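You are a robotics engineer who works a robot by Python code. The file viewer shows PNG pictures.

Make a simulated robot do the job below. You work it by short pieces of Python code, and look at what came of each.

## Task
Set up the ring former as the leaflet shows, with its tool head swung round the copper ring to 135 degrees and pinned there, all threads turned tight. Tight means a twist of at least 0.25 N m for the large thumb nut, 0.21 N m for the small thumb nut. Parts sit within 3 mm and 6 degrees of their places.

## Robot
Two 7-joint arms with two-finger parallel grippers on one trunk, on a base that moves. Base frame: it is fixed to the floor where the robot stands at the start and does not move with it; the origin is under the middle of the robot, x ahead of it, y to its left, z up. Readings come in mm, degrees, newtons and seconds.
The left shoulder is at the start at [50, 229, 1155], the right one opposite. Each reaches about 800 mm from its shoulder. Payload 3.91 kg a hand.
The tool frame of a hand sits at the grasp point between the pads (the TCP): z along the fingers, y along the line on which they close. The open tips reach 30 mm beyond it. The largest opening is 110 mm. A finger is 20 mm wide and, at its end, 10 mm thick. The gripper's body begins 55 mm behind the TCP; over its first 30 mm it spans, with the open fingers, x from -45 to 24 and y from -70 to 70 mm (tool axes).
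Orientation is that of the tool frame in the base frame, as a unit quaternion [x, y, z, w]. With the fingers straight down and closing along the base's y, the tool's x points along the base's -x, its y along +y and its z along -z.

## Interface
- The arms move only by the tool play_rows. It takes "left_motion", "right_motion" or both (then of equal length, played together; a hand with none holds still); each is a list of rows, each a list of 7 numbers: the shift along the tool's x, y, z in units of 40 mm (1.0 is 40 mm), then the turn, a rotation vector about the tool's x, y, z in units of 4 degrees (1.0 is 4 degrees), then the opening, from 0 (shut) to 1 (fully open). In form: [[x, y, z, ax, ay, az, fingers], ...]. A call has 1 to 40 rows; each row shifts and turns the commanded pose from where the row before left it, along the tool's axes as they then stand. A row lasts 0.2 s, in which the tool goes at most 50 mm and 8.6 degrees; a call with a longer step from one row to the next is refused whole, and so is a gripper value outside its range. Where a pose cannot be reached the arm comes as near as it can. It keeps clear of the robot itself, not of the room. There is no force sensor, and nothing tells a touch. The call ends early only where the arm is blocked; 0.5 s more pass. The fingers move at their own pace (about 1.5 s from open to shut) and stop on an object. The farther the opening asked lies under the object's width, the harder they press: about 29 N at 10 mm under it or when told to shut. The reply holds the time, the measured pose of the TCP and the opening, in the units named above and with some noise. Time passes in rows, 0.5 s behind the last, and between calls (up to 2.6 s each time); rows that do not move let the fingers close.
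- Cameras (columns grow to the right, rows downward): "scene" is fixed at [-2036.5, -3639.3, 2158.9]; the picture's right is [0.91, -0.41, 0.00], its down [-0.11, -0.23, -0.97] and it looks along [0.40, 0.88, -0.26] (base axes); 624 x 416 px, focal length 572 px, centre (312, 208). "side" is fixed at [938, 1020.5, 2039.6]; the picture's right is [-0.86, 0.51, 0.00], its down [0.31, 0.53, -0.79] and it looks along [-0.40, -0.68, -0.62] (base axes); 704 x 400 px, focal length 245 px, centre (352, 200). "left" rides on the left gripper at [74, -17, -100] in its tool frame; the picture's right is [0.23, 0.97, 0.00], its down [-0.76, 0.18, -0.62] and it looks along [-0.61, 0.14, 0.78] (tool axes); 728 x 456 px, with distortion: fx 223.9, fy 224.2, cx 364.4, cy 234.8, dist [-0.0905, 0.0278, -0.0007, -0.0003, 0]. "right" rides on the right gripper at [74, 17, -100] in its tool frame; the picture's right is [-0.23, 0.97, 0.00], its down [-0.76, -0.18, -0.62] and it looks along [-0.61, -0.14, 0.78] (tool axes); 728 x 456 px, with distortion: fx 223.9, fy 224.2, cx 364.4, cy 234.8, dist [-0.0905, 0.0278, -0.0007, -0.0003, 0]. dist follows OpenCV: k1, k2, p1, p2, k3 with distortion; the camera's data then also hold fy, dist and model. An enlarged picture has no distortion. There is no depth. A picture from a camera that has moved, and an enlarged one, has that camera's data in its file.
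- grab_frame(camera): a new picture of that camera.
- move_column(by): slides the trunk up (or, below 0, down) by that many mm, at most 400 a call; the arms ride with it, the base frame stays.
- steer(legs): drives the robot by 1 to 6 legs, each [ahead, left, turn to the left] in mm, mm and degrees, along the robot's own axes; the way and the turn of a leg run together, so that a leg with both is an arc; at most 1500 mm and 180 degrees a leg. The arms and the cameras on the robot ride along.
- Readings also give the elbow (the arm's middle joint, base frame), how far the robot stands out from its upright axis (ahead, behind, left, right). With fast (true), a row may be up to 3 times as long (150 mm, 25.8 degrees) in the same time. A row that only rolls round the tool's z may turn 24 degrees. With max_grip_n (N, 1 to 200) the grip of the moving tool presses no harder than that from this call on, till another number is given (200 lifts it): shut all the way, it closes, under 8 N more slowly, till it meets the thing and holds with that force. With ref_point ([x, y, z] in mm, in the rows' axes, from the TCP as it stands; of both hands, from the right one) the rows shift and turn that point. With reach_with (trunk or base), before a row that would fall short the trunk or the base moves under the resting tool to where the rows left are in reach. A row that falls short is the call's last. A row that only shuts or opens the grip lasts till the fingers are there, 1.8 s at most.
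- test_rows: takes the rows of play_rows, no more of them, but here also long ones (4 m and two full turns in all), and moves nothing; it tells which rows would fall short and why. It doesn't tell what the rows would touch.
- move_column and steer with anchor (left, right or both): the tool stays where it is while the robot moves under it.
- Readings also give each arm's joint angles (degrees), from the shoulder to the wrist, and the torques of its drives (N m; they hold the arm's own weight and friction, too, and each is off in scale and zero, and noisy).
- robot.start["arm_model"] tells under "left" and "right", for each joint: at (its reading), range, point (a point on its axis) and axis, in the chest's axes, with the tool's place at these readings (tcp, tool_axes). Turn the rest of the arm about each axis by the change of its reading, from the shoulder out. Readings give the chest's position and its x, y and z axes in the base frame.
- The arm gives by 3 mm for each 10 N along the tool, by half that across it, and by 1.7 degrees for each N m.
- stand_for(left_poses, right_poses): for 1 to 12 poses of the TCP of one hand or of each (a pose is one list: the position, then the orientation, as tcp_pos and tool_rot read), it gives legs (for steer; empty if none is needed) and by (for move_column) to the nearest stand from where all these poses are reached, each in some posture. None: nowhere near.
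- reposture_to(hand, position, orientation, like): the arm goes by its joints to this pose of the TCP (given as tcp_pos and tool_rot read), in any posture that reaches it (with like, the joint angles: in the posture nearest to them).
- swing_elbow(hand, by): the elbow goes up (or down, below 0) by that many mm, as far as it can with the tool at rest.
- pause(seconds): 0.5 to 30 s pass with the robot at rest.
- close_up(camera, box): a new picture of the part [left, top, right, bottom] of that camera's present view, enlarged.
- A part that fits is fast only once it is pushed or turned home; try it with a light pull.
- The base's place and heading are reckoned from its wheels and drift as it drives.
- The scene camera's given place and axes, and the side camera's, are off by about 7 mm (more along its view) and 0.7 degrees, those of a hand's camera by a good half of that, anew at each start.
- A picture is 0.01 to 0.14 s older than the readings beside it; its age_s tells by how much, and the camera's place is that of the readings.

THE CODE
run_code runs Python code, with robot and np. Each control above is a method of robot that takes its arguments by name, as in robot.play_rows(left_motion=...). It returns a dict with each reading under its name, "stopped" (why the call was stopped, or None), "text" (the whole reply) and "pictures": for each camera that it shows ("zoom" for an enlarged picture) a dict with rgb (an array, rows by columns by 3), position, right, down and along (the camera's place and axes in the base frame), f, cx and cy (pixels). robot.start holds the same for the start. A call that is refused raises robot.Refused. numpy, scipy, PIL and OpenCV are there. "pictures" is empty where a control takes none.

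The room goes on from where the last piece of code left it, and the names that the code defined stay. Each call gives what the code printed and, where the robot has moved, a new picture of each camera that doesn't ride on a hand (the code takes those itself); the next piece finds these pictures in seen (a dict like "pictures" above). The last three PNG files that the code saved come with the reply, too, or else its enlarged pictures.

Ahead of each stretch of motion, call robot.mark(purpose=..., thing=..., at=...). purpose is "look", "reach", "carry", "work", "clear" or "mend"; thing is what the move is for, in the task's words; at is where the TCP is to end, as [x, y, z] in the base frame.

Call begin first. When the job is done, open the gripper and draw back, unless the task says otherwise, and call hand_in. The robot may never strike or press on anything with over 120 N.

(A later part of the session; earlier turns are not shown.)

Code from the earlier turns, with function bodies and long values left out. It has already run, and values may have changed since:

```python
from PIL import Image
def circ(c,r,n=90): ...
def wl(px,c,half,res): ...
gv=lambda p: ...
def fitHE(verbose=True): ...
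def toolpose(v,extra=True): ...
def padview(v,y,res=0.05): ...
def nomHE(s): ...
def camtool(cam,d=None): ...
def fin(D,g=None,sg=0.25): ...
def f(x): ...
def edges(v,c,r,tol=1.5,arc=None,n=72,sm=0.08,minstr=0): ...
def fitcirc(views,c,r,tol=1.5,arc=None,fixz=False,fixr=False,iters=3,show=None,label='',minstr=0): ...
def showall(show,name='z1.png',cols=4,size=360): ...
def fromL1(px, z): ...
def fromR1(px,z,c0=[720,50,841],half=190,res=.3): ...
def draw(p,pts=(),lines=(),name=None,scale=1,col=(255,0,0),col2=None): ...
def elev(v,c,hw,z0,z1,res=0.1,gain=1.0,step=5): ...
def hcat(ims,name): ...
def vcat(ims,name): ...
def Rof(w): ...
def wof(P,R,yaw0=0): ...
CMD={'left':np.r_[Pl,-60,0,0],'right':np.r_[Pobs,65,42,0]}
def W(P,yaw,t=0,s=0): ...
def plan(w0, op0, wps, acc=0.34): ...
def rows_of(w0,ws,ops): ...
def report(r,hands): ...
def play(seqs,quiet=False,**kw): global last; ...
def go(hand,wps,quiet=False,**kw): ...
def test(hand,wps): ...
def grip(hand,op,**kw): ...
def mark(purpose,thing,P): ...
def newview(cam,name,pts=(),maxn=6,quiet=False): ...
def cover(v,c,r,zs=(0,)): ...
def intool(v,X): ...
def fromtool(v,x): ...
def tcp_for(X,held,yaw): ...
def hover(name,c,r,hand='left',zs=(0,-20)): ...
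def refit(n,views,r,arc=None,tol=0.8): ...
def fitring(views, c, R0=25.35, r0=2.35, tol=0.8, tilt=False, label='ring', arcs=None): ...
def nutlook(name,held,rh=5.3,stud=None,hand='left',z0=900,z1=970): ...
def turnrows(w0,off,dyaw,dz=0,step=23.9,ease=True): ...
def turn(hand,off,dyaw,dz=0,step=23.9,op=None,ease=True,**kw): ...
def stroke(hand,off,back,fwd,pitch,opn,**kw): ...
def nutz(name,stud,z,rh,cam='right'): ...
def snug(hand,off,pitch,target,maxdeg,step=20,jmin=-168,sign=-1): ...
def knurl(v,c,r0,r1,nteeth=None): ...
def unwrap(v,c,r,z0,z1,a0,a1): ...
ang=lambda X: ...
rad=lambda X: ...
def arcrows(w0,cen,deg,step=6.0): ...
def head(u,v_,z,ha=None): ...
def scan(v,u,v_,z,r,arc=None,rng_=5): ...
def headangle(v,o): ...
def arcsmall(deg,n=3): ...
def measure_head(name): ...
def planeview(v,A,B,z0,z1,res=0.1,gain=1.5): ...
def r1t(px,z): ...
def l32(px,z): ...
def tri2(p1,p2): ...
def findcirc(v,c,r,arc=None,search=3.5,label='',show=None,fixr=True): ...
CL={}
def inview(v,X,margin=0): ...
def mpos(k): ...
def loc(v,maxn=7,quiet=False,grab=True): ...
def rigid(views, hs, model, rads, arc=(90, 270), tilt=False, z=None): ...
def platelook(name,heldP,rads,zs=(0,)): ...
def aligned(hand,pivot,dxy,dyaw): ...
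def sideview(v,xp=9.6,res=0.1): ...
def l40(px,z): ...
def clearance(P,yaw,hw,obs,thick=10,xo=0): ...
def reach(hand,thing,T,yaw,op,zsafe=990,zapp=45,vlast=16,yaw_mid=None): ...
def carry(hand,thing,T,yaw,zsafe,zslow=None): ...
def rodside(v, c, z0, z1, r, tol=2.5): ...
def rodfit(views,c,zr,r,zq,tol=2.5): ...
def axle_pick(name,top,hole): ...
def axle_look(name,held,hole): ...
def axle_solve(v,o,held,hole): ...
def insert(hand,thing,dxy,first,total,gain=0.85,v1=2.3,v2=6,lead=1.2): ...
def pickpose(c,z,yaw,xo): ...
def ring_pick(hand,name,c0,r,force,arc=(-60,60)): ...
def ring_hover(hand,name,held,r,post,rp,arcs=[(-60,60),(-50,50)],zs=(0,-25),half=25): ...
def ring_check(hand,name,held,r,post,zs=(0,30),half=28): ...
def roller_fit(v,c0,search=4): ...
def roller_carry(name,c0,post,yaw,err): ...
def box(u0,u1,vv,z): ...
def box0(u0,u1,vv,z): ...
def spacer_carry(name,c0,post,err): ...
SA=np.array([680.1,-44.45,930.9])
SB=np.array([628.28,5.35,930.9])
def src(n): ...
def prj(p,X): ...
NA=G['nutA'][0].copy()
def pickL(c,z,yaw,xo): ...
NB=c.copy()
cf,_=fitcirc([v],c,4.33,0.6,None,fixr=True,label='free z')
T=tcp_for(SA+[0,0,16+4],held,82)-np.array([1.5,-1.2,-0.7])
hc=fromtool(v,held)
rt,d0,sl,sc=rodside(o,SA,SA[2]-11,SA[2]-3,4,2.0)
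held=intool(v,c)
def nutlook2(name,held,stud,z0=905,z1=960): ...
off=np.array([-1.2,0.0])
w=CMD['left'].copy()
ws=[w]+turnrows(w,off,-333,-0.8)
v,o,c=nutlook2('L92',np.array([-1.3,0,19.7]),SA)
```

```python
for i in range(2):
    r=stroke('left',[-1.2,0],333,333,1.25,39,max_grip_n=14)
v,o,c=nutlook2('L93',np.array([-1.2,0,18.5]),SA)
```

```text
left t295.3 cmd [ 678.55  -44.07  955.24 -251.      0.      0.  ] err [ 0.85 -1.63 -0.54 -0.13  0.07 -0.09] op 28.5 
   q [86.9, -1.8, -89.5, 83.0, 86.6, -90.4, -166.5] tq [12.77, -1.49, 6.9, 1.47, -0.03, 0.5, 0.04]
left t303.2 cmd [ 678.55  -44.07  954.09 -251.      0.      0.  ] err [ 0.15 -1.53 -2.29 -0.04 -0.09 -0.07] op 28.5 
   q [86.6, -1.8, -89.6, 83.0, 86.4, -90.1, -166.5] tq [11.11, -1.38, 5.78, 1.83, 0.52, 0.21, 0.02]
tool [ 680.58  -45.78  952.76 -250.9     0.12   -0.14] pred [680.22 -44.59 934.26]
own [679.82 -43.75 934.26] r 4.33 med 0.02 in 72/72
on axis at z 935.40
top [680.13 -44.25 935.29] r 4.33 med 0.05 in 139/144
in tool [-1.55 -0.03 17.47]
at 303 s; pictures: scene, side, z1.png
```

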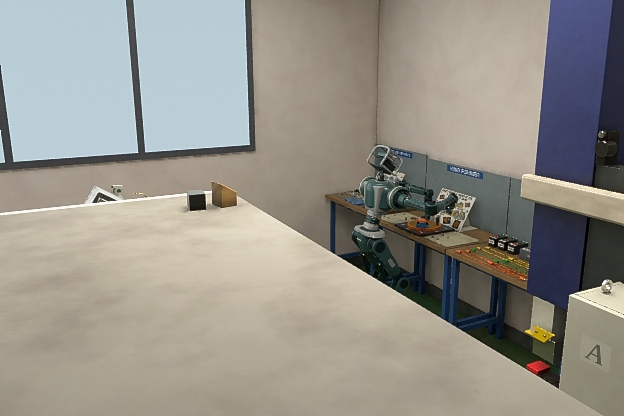

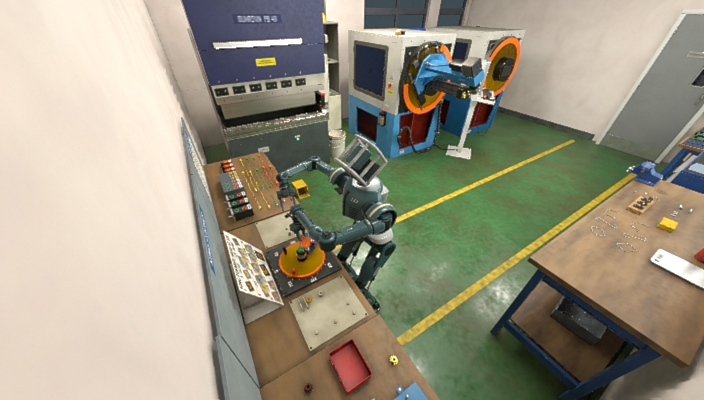

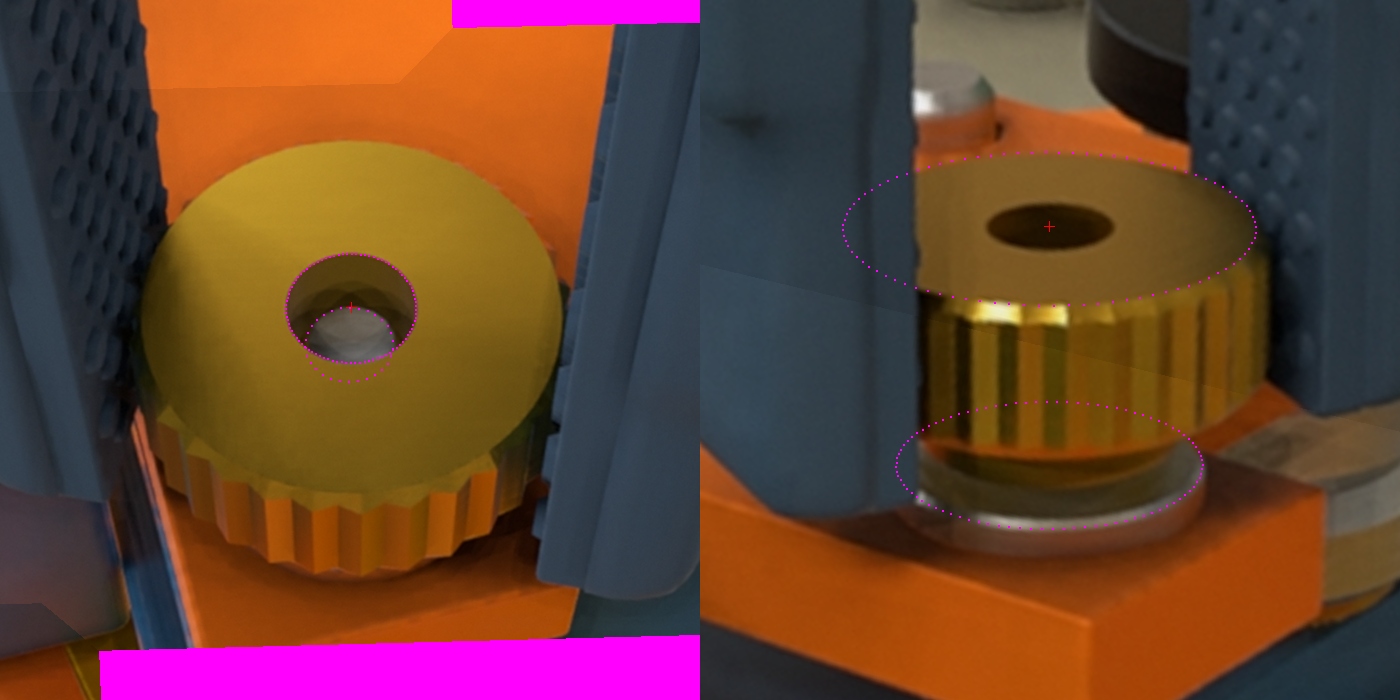

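```python
r=stroke('left',[-1.3,0],333,333,1.25,39,max_grip_n=14)
v,o,c=nutlook2('L94',np.array([-1.4,0,18]),SA)
```

```text
left t311.2 cmd [ 678.55  -44.07  952.93 -251.      0.      0.  ] err [ 1.75 -1.43 -1.63 -0.13 -0.19 -0.13] op 28.5 
   q [86.7, -1.8, -89.8, 82.9, 86.5, -89.9, -166.5] tq [10.88, -0.89, 5.94, 2.33, 0.49, 0.26, -0.05]
tool [ 680.69  -46.29  951.7  -250.97   -0.01   -0.24] pred [680.3  -44.94 933.7 ]
own [679.97 -44.09 933.7 ] r 4.33 med 0.00 in 67/71
on axis at z 934.28
top [680.07 -44.27 934.16] r 4.33 med 0.03 in 140/144
in tool [-2.12 -0.   17.55]
at 311 s; pictures: scene, side, z1.png
```

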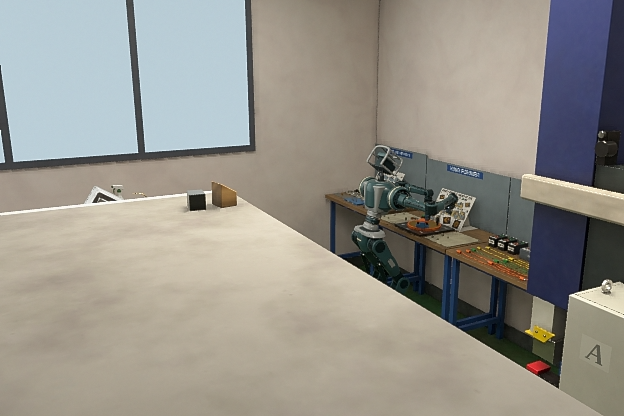

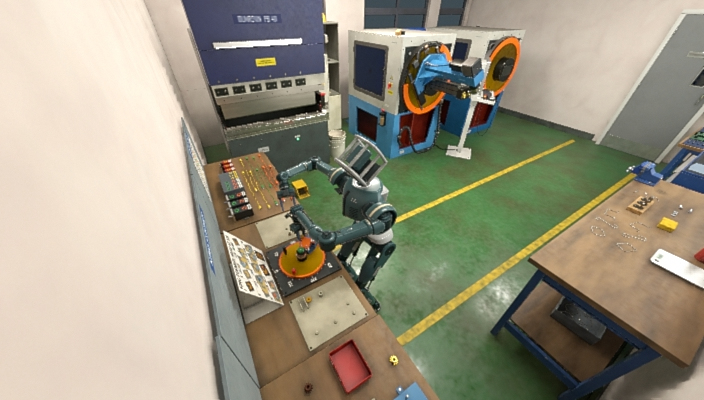

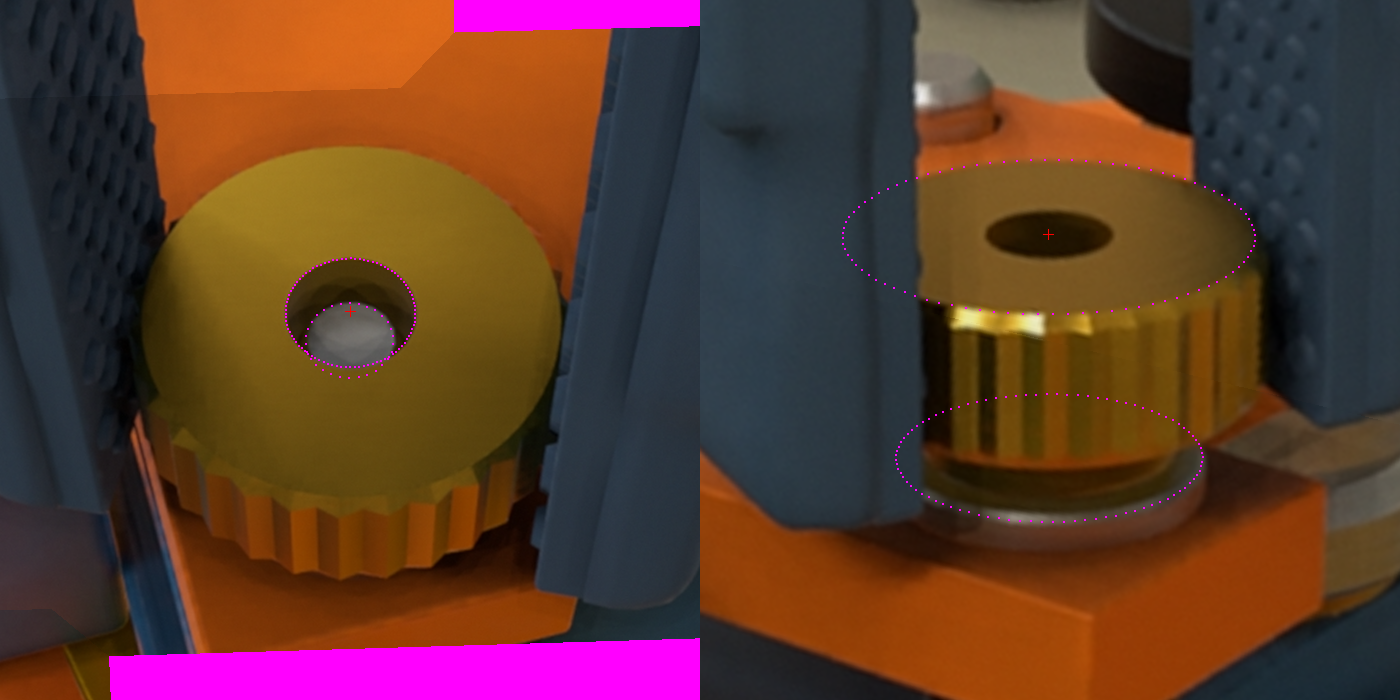

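```python
r=stroke('left',[-1.6,0],210,20,1.25,39,max_grip_n=22)
if abs(r['left_joint torques'][6])<0.3: r=snug('left',[-1.6,0],1.25,0.3,180,step=15)
```

```text
left t315.2 cmd [677.26 -41.16 952.86 -61.     0.     0.  ] err [ 1.24 -1.24  0.54  0.07  0.12 -0.2 ] op 28.3 
   q [84.8, -1.1, -87.2, 83.8, 84.7, -92.2, 23.6] tq [12.35, -0.16, 6.15, 1.15, -0.12, 0.62, -0.07]
yaw -76 tq7 -0.05 yawerr 0.22 q7 8.8 op 28.3 e [ 1.35 -1.2   0.49]
yaw -91 tq7 -0.04 yawerr 0.19 q7 -6.4 op 28.3 e [ 1.94 -2.04 -0.46]
yaw -106 tq7 -0.07 yawerr 0.15 q7 -21.5 op 28.3 e [ 2.53 -0.38 -0.2 ]
yaw -121 tq7 -0.04 yawerr 0.18 q7 -36.6 op 28.3 e [ 2.54 -0.51 -0.15]
yaw -136 tq7 -0.03 yawerr 0.05 q7 -51.7 op 28.3 e [ 2.02 -0.75 -1.1 ]
yaw -151 tq7 -0.03 yawerr 0.18 q7 -66.8 op 28.3 e [ 2.07 -0.82 -1.05]
yaw -166 tq7 -0.13 yawerr -0.11 q7 -82.0 op 28.3 e [ 2.51 -1.63  0.  ]
yaw -181 tq7 -0.3 yawerr 0.54 q7 -96.3 op 28.5 e [ 0.07 -2.32 -0.64]
at 319 s; pictures: scene, side
```

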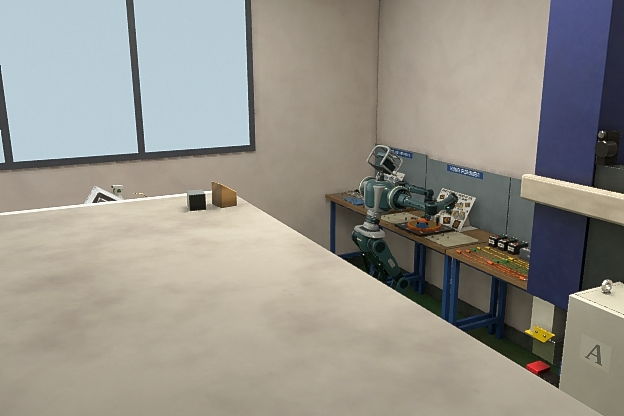

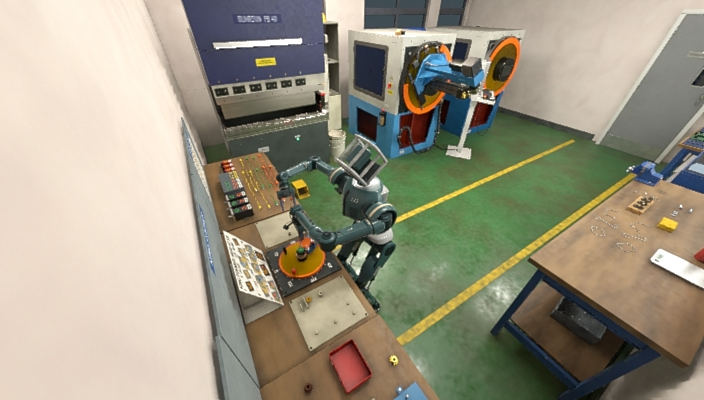

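```python
va,oa,ca=nutlook2('L95',np.array([-1.6,0,19]),SA)
r=turn('left',[-1.6,0],-8,0,ease=False)
vb,ob,cb=nutlook2('L96',np.array([-1.6,0,19]),SA)
def unwrap(v,c,r,z0,z1,a0,a1):
    t=np.radians(np.arange(a0,a1,0.1)); zs=np.arange(z1,z0,-0.05)
    X=np.zeros((len(zs),len(t),3)); X[...,0]=c[0]+np.cos(t)*r; X[...,1]=c[1]+np.sin(t)*r; X[...,2]=zs[:,None]
    return Image.fromarray(np.clip(v.samp(X)*1.8,0,255).astype(np.uint8))
vcat([unwrap(va,ca,14.6,921,935,-70,50),unwrap(vb,cb,14.6,921,935,-70,50)],'z2.png')
```

```text
tool [ 682.11  -44.58  951.25 -180.4     0.03   -0.22] pred [680.5  -44.49 932.25]
own [679.18 -44.57 932.25] r 4.33 med 0.02 in 58/68
on axis at z 933.67
top [679.17 -44.58 932.51] r 4.33 med 0.09 in 87/127
in tool [-2.93  0.09 18.74]
left t320.1 cmd [ 679.61  -42.81  952.44 -189.      0.      0.  ] err [-0.41 -2.49 -0.54  0.28  0.03 -0.34] op 28.6 
   q [86.2, -1.9, -89.6, 82.5, 86.1, -90.4, -104.4] tq [11.55, -1.45, 5.93, 2.12, 0.24, 0.78, -0.37]
tool [ 681.35  -44.78  951.16 -188.64    0.04   -0.45] pred [679.78 -44.39 932.17]
own [679.12 -44.37 932.17] r 4.33 med 0.02 in 60/72
on axis at z 933.67
top [679.02 -44.37 932.34] r 4.33 med 0.10 in 88/134
in tool [-2.35  0.1  18.83]
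at 320 s; pictures: scene, side, z1.png, z2.png
```

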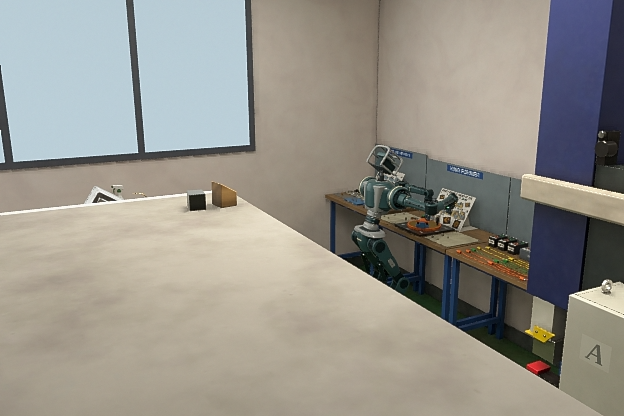

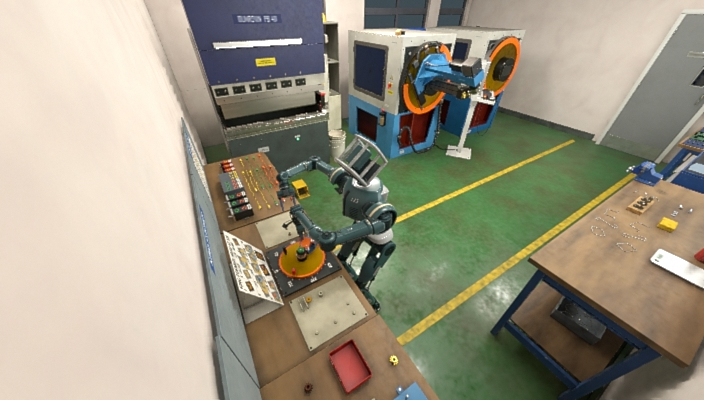

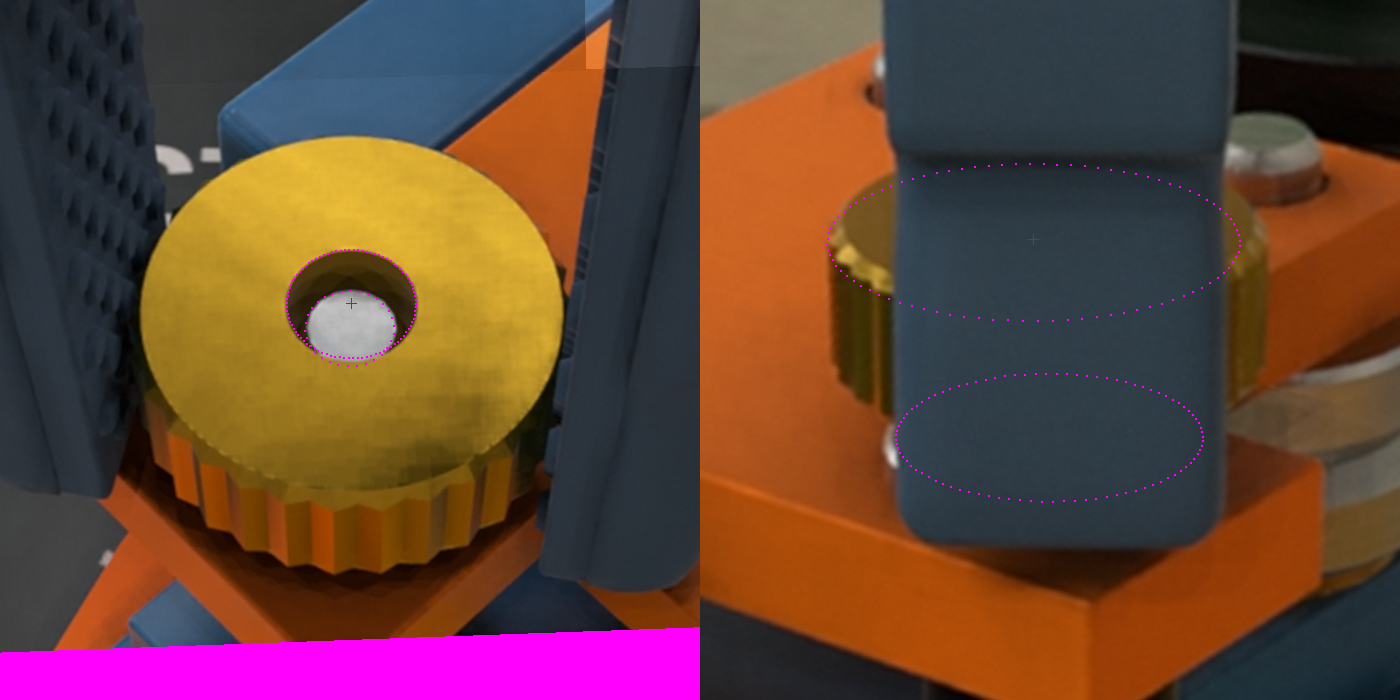

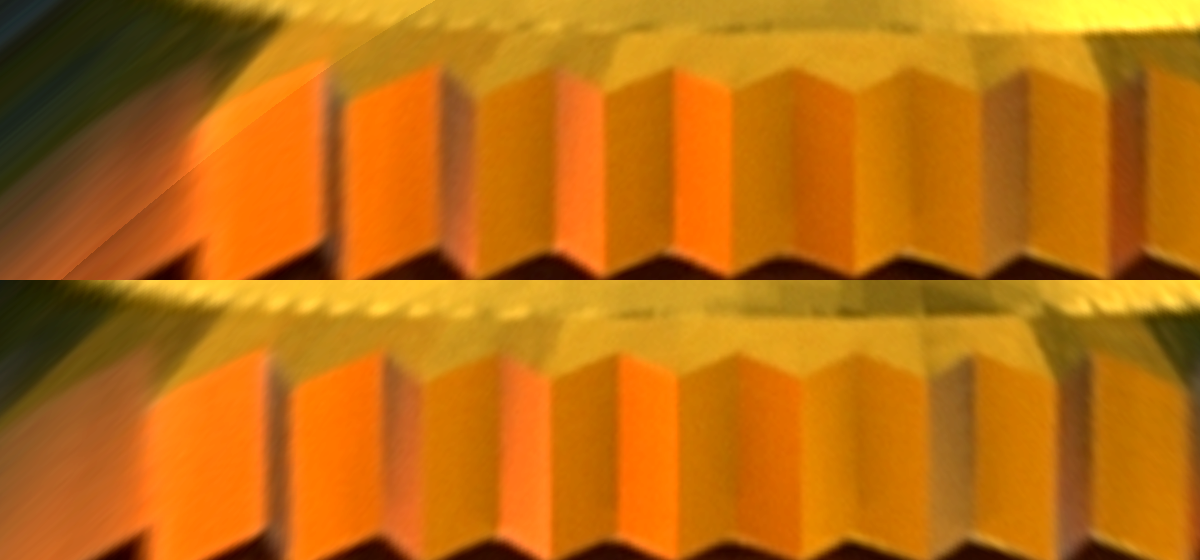

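```python
mark('clear','small thumb nut',CMD['left'][:3]); r=grip('left',42)
ERRL=np.array([1.4,-1.4,-0.9])
T=pickL(NA,863,0,-0.3); w=CMD['left']
wps=[(W([w[0],w[1],992],w[3]),None,30,15),(W([T[0]-18,T[1]-55,985],-14),None,45,50),(W([T[0],T[1],915],0),None,40,25),(W(T,0),None,16)]
test('left',wps)
mark('reach','small thumb nut',T); r=go('left',wps)
v=newview('left','L97'); cover(v,NA,26)
c,q=findcirc(v,NA,4.33,(100,260),4,label='hole'); c,_=fitcirc([v],c,4.33,0.6,None,fixz=True,label='nut'); print(intool(v,c))
o=newview('right','L97o'); cover(o,SA-[0,0,5],24)
cA,_=fitcirc([o],np.r_[SA[:2],933.7],14,0.6,(-80,80),fixz=True,label='nut A')
hcat([draw(v.aim(NA,32,750),lines=[circ(c,4.33),circ(c,15)]),draw(o.aim(SA-[0,0,8],24,750),lines=[circ(np.r_[SA[:2],933.7],14)])],'z1.png')
```

```text
left t320.6 cmd [ 679.61  -42.81  952.44 -189.      0.      0.  ] err [-0.31 -3.29 -1.94 -0.18  0.11  0.01] op 43.0 
   q [86.1, -1.8, -89.5, 82.7, 86.2, -90.1, -105.0] tq [11.47, 0.11, 5.62, 1.24, 0.04, 0.09, -0.08]
31 every row is in reach
left t327.3 cmd [786.04 313.01 863.9    0.     0.     0.  ] err [-1.14 -3.11  0.5  -0.11  0.11  0.11] op 43.0 
   q [77.1, 45.4, -88.8, 85.6, 81.4, -81.3, 40.5] tq [12.22, 1.29, 5.67, 1.75, 0.03, 0.04, 0.05]
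loc L97 [] drop [] cost 0.0 extra [0. 0. 0. 0. 0. 0.] 
   tool [787.15 309.28 864.51  -0.07   0.13   0.15] err [ 1.11 -3.73  0.61 -0.07  0.13  0.15]
hole [789.38 311.74 843.03] r 4.33 med 0.02 in 72/72
nut [789.44 311.76 843.03] r 4.38 med 0.00 in 72/72
[-2.24  2.43 21.5 ]
loc L97o ['n90', 'n135', 'stB', 't4', 'n45', 'n180'] drop [] cost 3.7 extra [ 0.15 -0.88 -1.29  0.05  0.03 -0.  ] 
   tool [ 680.07 -236.36 1042.93   79.93   46.22   -0.09] err [ 0.07 -1.36 -2.07 -0.07  0.22 -0.09]
nut A [679.93 -44.24 933.7 ] r 13.97 med 0.05 in 60/70
at 327 s; pictures: scene, side, z1.png
```

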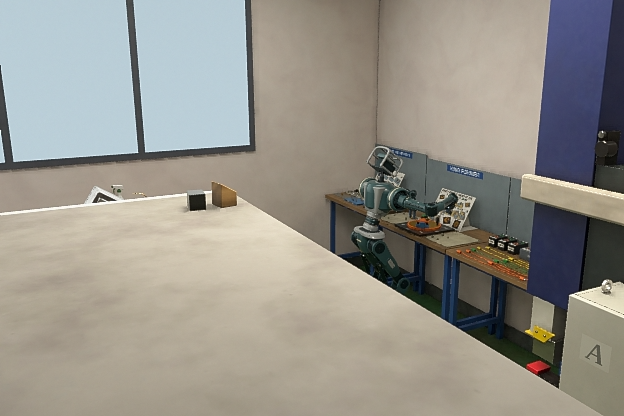

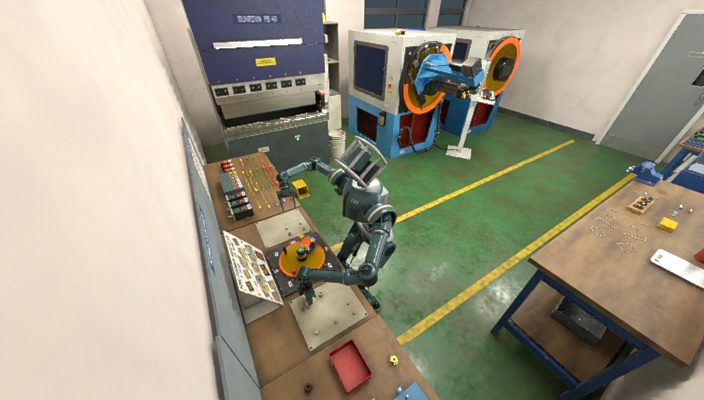

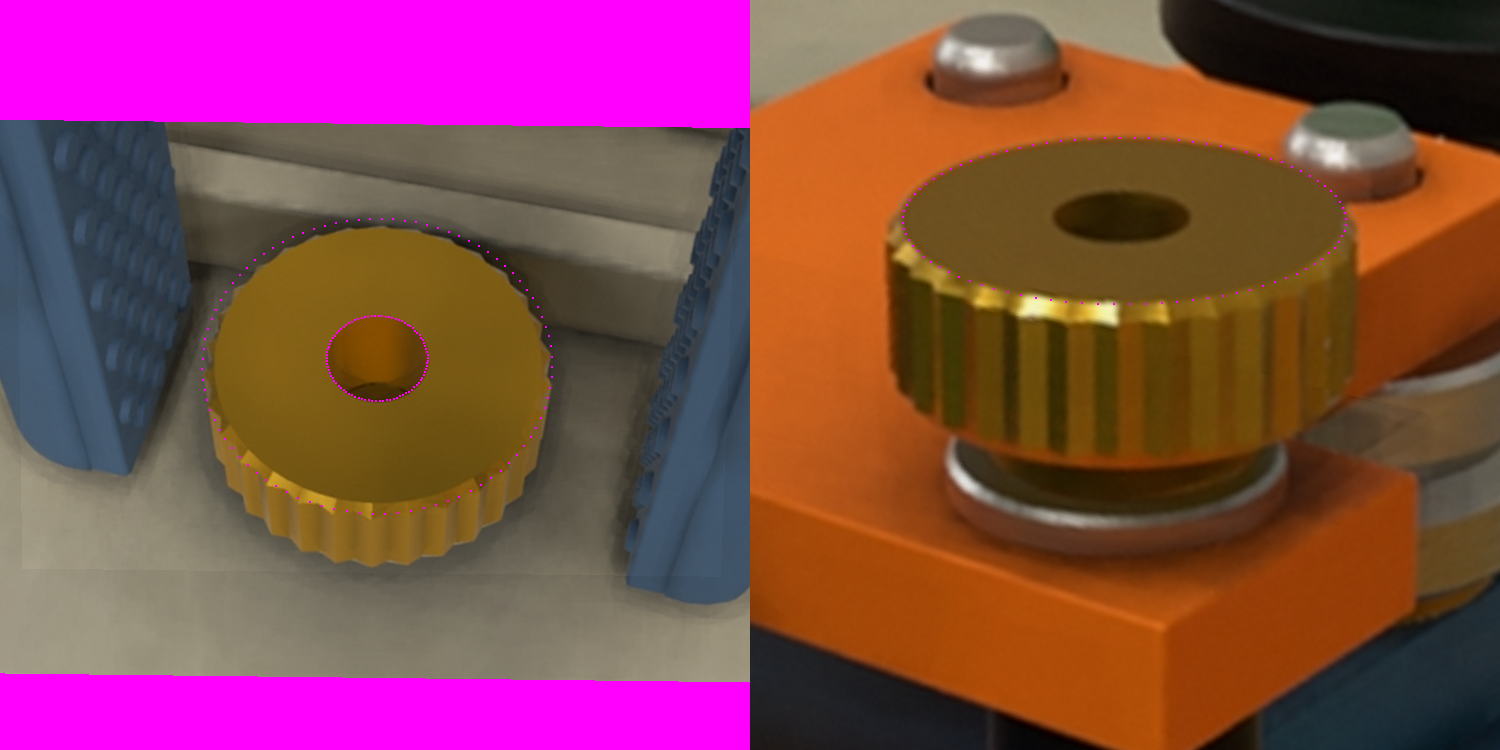

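```python
NA=c.copy(); w=CMD['left'].copy(); w[:2]+=[1.1,2.2]; w[2]-=0.8
mark('reach','small thumb nut',w[:3])
r=play({'left':([w,w],[36,36])},quiet=True,max_grip_n=18); r=grip('left',0)
v=newview('left','L98',quiet=True); cover(v,NA,22)
c,q=findcirc(v,NA,4.33,(100,260),3,label='hole'); c,_=fitcirc([v],c,4.33,0.6,None,fixz=True,label='nut'); held=intool(v,c); print(held)
cf,_=fitcirc([v],c,4.355,0.6,None,fixr=True,label='free z'); print(intool(v,cf)); held=(held+intool(v,cf))/2
T=tcp_for(SB+[0,0,16+4],held,72)-np.array([1.8,-1.5,-0.8]); print(T)
CL.pop('stB',None)
r=carry('left','small thumb nut',T,72,997)
v,o=hover('L99',SB+[0,0,18],20,hand='left',zs=(0,-30)); hc=fromtool(v,held); print('pred',hc)
c,rr=fitcirc([v,o],hc,4.33,1.0,None,fixr=True,label='top'); print(intool(v,c))
rt,d0,sl,sc=rodside(o,SB,SB[2]-11,SB[2]-3,4,2.0); print('side',d0+sl*6,sc,rt,SB)
hcat([draw(v.aim(SB+[0,0,10],26,750),lines=[circ(c,4.33),circ(SB,3,30)],pts=[c]),draw(o.aim(SB+[0,0,8],26,750),lines=[circ(c,4.33),circ(c,14),circ(SB,3,30)],pts=[c])],'z1.png')
```

```text
left t328.6 cmd [787.14 315.21 863.1    0.     0.     0.  ] err [ 0.26 -2.91  0.7   0.    0.11  0.  ] op 29.4 
   q [77.0, 45.5, -88.8, 85.1, 81.5, -81.2, 40.0] tq [12.04, 1.41, 5.21, 1.52, 0.01, 0.02, 0.04]
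hole [786.42 312.3  843.03] r 4.33 med 0.00 in 72/72
nut [786.41 312.3  843.03] r 4.31 med 0.00 in 72/72
[ 0.28 -0.18 18.48]
free z [787.09 312.44 841.93] r 4.36 med 0.00 in 72/72
[-0.4  -0.04 19.58]
[626.36   6.83 970.73]
left t332.5 cmd [626.36   6.83 970.73  72.     0.     0.  ] err [ 0.54 -2.13 -1.33 -0.3  -0.23 -0.12] op 29.4 
   q [87.7, 8.2, -86.8, 103.2, 88.4, -93.1, 166.4] tq [11.54, -0.1, 6.03, 0.35, 0.12, -0.02, 0.05]
loc L99 ['nuthole', 'n135', 'n180', 'n45'] drop [] cost 3.0 extra [ 0.69 -0.64  0.73  0.02 -0.05  0.01] 
   tool [627.9    3.96 968.56  71.78  -0.18  -0.12] err [ 1.54 -2.87 -2.16 -0.22 -0.18 -0.12]
loc L99o ['n90', 'n135', 't4', 'n45', 'n180', 'n0'] drop [] cost 4.3 extra [ 0.16 -0.82 -1.08  0.08  0.04  0.  ] 
   tool [ 680.21 -236.16 1043.01   79.94   46.19   -0.08] err [ 0.21 -1.16 -1.99 -0.06  0.19 -0.08]
pred [628.04   3.91 949.54]
top [628.09   4.24 949.03] r 4.33 med 0.03 in 91/117
[-0.38 -0.05 19.53]
side -0.025999999999997997 1.2527194852762766 [1.   0.03] [628.28   5.35 930.9 ]
at 332 s; pictures: scene, side, z1.png
```

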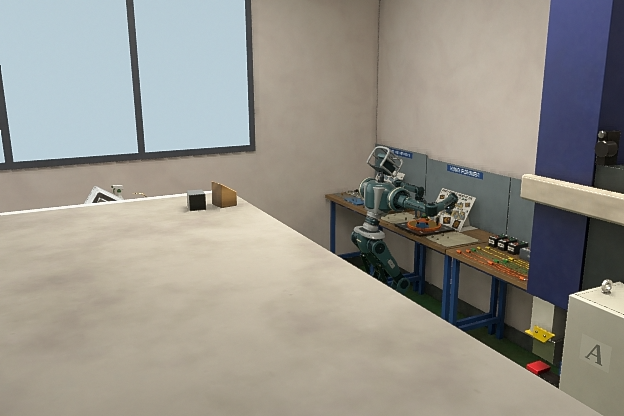

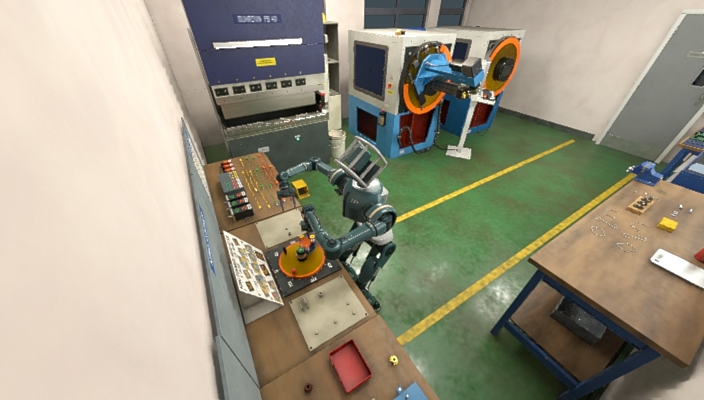

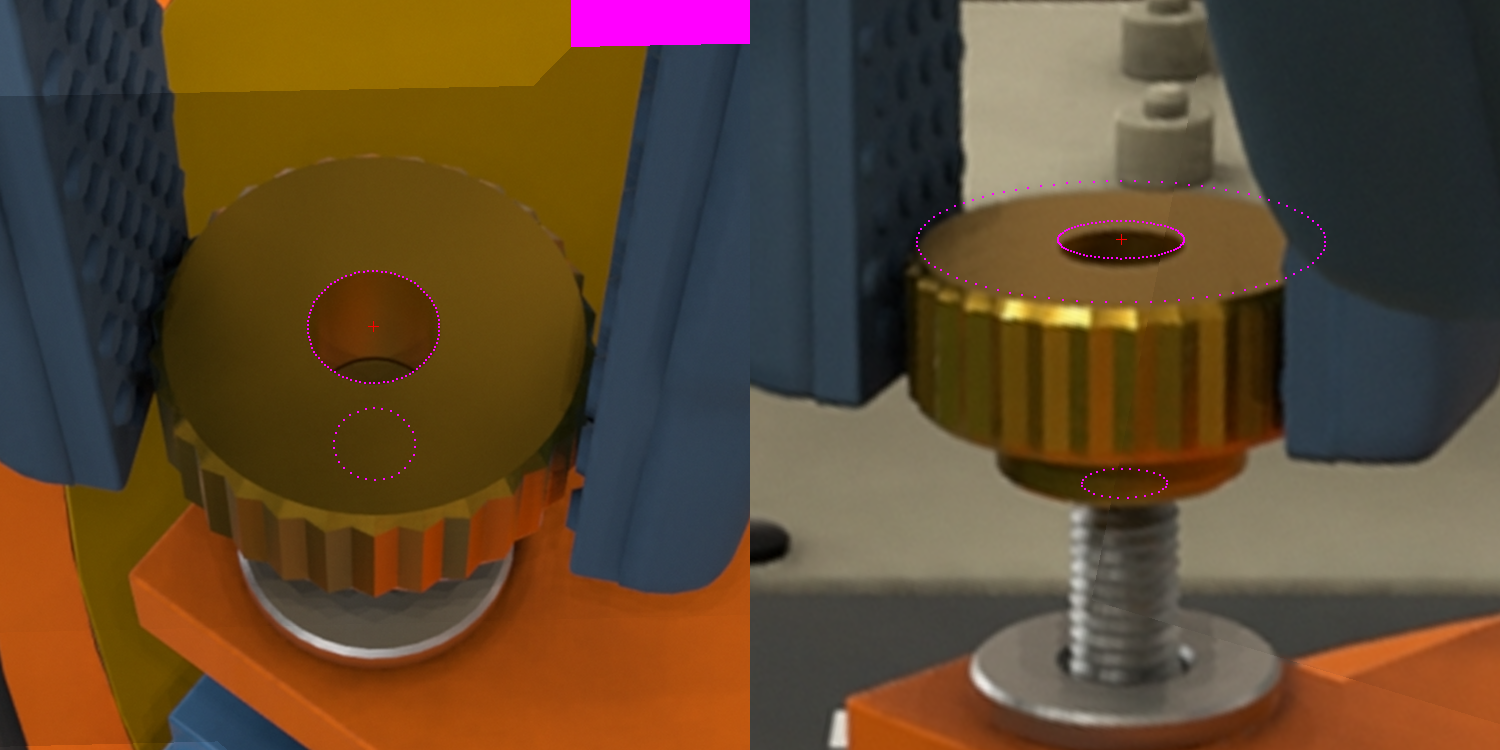

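```python
ov=v.pose()[0]; d=(ov-c)/(ov-c)[2]
c,rr=fitcirc([v,o],c-d*0.65,4.33,0.4,None,fixr=True,label='top'); held=intool(v,c); print(c,held)
r=insert('left','small thumb nut',SB[:2]+[0,0.1]-c[:2],c[2]-938.3,c[2]-938.3,gain=0.85,v1=2.2,lead=0.3)
v,o,c=nutlook2('L100',held,SB)
```

```text
top [628.14   4.69 948.3 ] r 4.33 med 0.05 in 107/133
[628.14   4.69 948.3 ] [-0.83  0.05 20.26]
left t333.9 cmd [626.48   7.47 960.73  72.     0.     0.  ] err [ 1.42 -2.57 -0.73 -0.3  -0.25  0.04] op 29.5 
   q [86.8, 8.4, -87.6, 103.2, 87.4, -92.4, 166.2] tq [11.44, 0.53, 6.57, 1.23, 0.0, 0.1, 0.02]
tool [628.17   4.89 959.1   71.75  -0.13  -0.02] pred [628.38   5.65 938.84]
own [628.38   5.5  938.84] r 4.33 med 0.00 in 72/72
on axis at z 939.10
top [628.39   5.7  938.59] r 4.33 med 0.05 in 114/138
in tool [-0.87  0.06 20.5 ]
at 334 s; pictures: scene, side, z1.png
```

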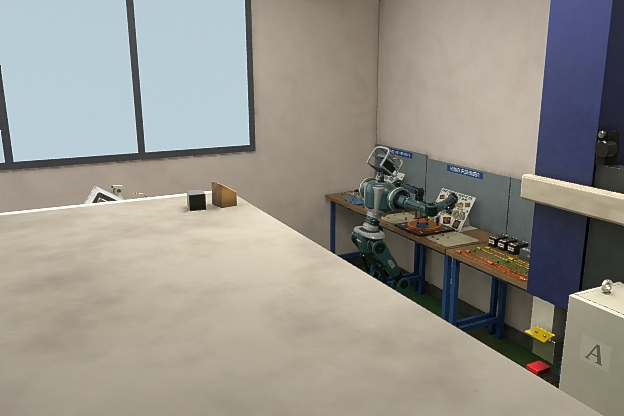

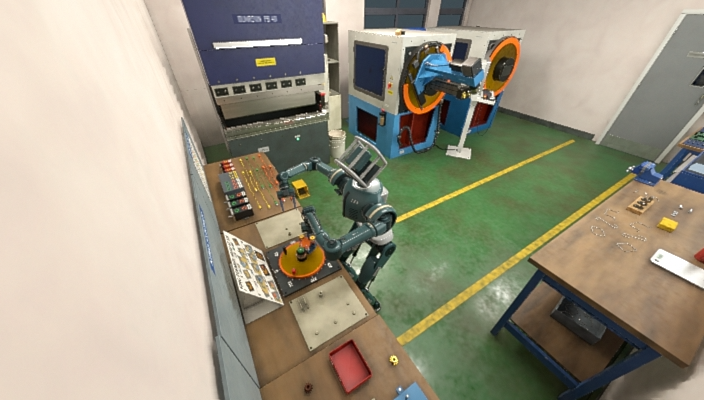

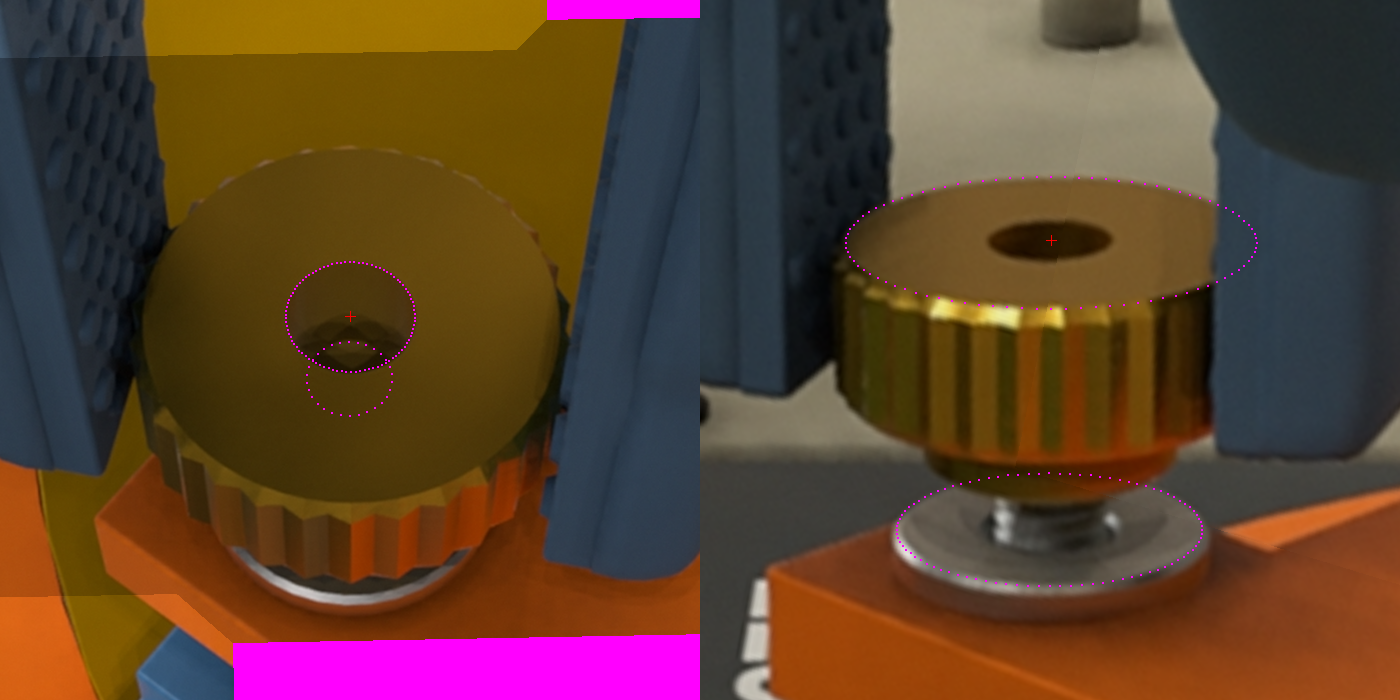

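```python
off=np.array([-0.8,0.0]); w=CMD['left'].copy(); w[2]-=2.0
mark('work','small thumb nut',w[:3]-[0,0,1])
ws=[w]+turnrows(w,off,-334,-0.8)
r=play({'left':(ws,[0]*len(ws))})
v,o,c=nutlook2('L101',np.array([-0.8,0,19.5]),SB)
```

```text
left t337.5 cmd [ 626.84    7.44  957.93 -262.      0.      0.  ] err [-0.34 -3.24  1.07 -0.13 -0.1  -0.24] op 29.4 
   q [89.5, 8.4, -90.6, 103.3, 89.2, -89.4, -167.4] tq [8.75, 0.48, 3.83, 1.5, 0.39, 0.02, 0.0]
tool [ 628.25    5.11  957.75 -262.03   -0.1    -0.27] pred [628.24   5.88 938.24]
own [628.42   5.44 938.24] r 4.33 med 0.00 in 72/72
on axis at z 938.31
top [628.27   5.91 937.47] r 4.33 med 0.04 in 110/136
in tool [-0.83 -0.03 20.28]
at 337 s; pictures: scene, side, z1.png
```

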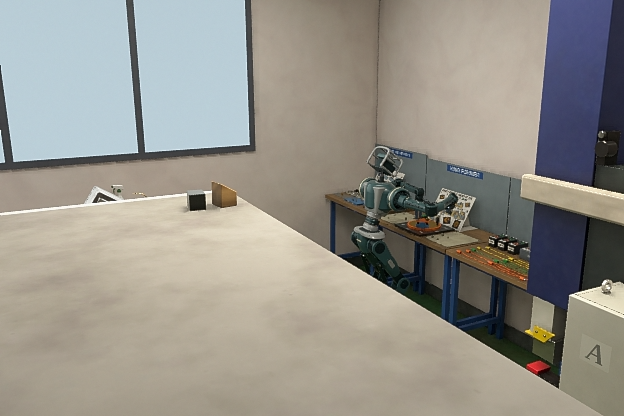

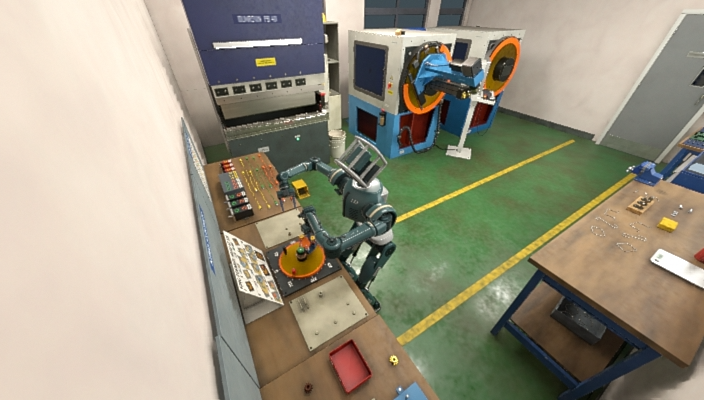

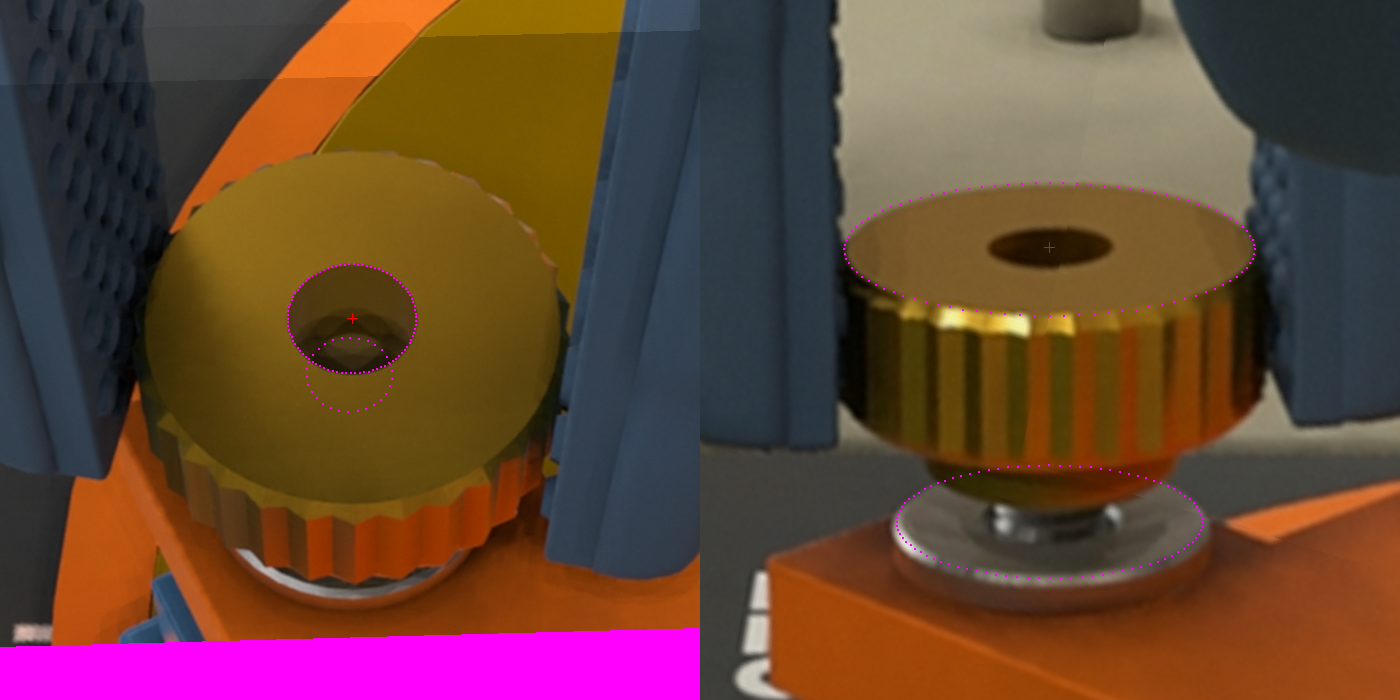

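```python
for i in range(3):
    r=stroke('left',[-0.8,0],334,334,1.25,39,max_grip_n=14)
    if r['left_joint torques'][6]<-0.17: break
v,o,c=nutlook2('L102',np.array([-0.8,0,18.8]),SB)
```

```text
left t345.6 cmd [ 626.84    7.44  956.77 -262.      0.      0.  ] err [ 1.56 -3.24 -1.57  0.03 -0.01 -0.16] op 29.4 
   q [88.3, 8.2, -90.6, 102.9, 88.2, -89.6, -167.4] tq [10.82, -1.35, 5.48, 1.07, 0.29, 0.57, -0.07]
left t353.6 cmd [ 626.84    7.44  955.61 -262.      0.      0.  ] err [ 0.46 -3.44 -0.41 -0.13 -0.01 -0.16] op 29.3 
   q [89.2, 8.2, -90.7, 103.0, 88.9, -89.4, -167.4] tq [10.18, 0.24, 5.65, 1.79, 0.56, -0.05, -0.04]
left t361.4 cmd [ 626.84    7.44  954.45 -262.      0.      0.  ] err [ 0.56 -4.04 -1.25  0.03 -0.17 -0.15] op 28.8 
   q [88.5, 8.2, -91.1, 102.9, 88.1, -88.9, -167.4] tq [9.27, 0.2, 4.92, 2.0, 0.51, 0.12, -0.04]
tool [ 628.59    3.69  952.52 -261.89   -0.1    -0.13] pred [628.52   4.45 933.71]
own [628.34   5.54 933.71] r 4.33 med 0.00 in 70/72
on axis at z 933.95
top [628.42   5.34 934.16] r 4.33 med 0.05 in 113/142
in tool [-1.69 -0.03 18.36]
at 361 s; pictures: scene, side, z1.png
```

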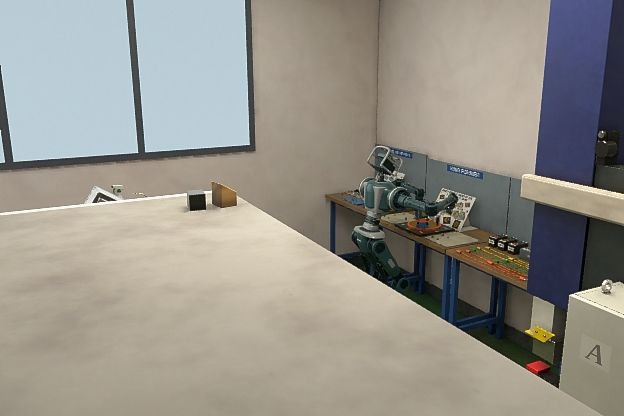

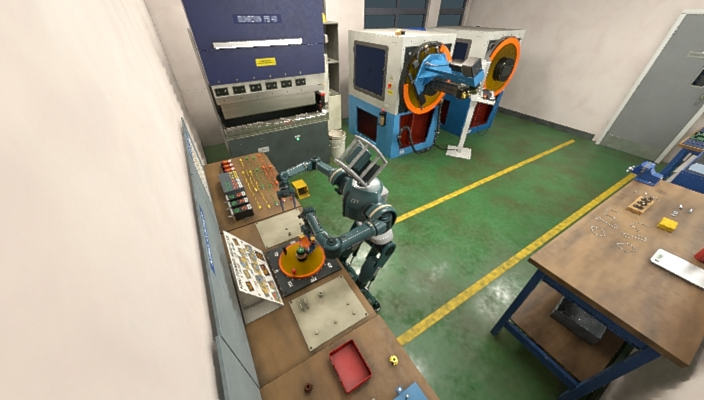

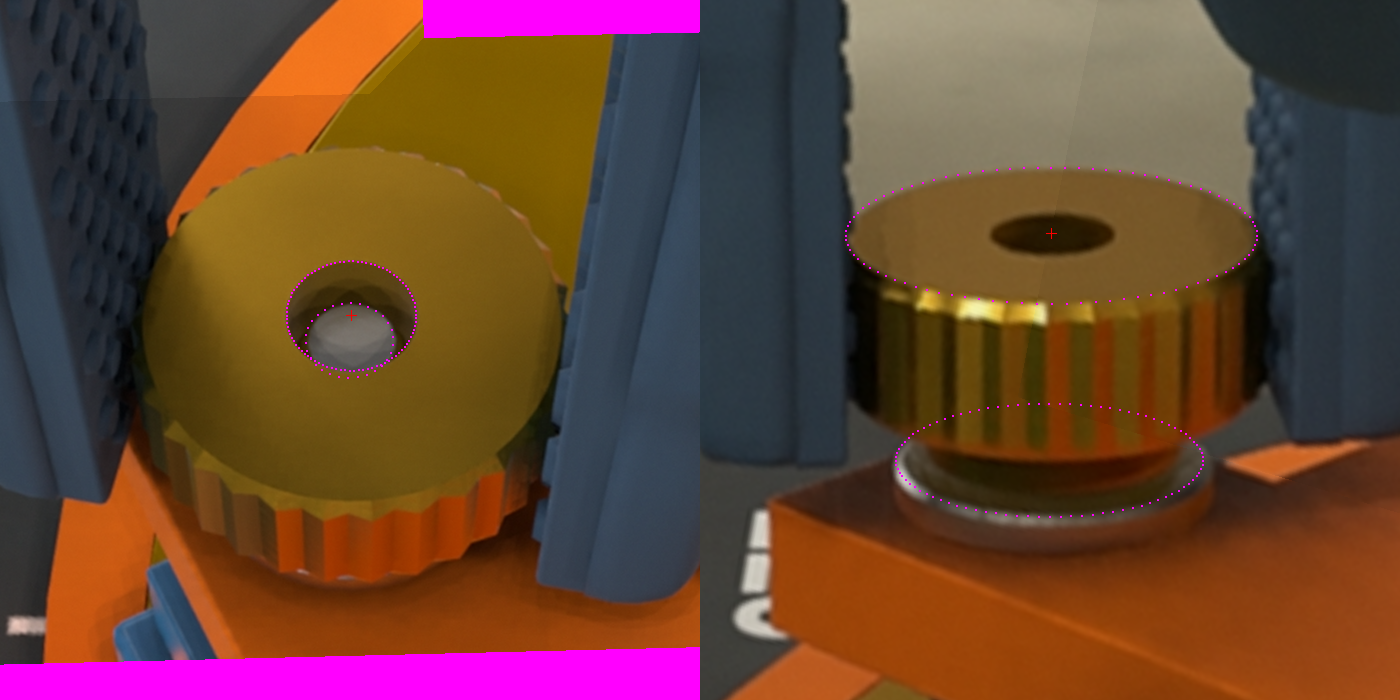

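```python
off=np.array([-0.8,0]); w0=CMD['left'].copy(); w1=w0.copy(); w1[1]+=0.6
a=turnrows(w1,off,230); b=turnrows(a[-1],off,-95,-1.25*95/360)
ws=[w0]+a+[a[-1],a[-1]]+b; ops=[39]*(1+len(a))+[39,0]+[0]*len(b)
r=play({'left':(ws,ops)},max_grip_n=26)
if abs(r['left_joint torques'][6])<0.3: r=snug('left',off,1.25,0.36,110,step=12)
```

```text
left t366.5 cmd [ 627.21    9.47  954.12 -127.      0.      0.  ] err [ 0.69 -4.67 -1.82 -0.18  0.1  -0.05] op 29.0 
   q [88.2, 8.5, -90.6, 103.0, 88.2, -89.5, -32.7] tq [10.55, -0.25, 5.44, 0.86, 0.09, -0.11, -0.04]
yaw -139 tq7 -0.17 yawerr 0.33 q7 -44.4 op 29.0 e [ 0.67 -4.66 -1.77]
yaw -151 tq7 -0.25 yawerr 0.18 q7 -56.5 op 29.1 e [ 0.98 -4.42 -1.73]
yaw -163 tq7 -0.03 yawerr 0.14 q7 -68.7 op 28.9 e [ 1.01 -3.07 -1.89]
yaw -175 tq7 -0.37 yawerr 0.62 q7 -80.1 op 28.6 e [ 1.28 -3.   -1.95]
at 369 s; pictures: scene, side
```

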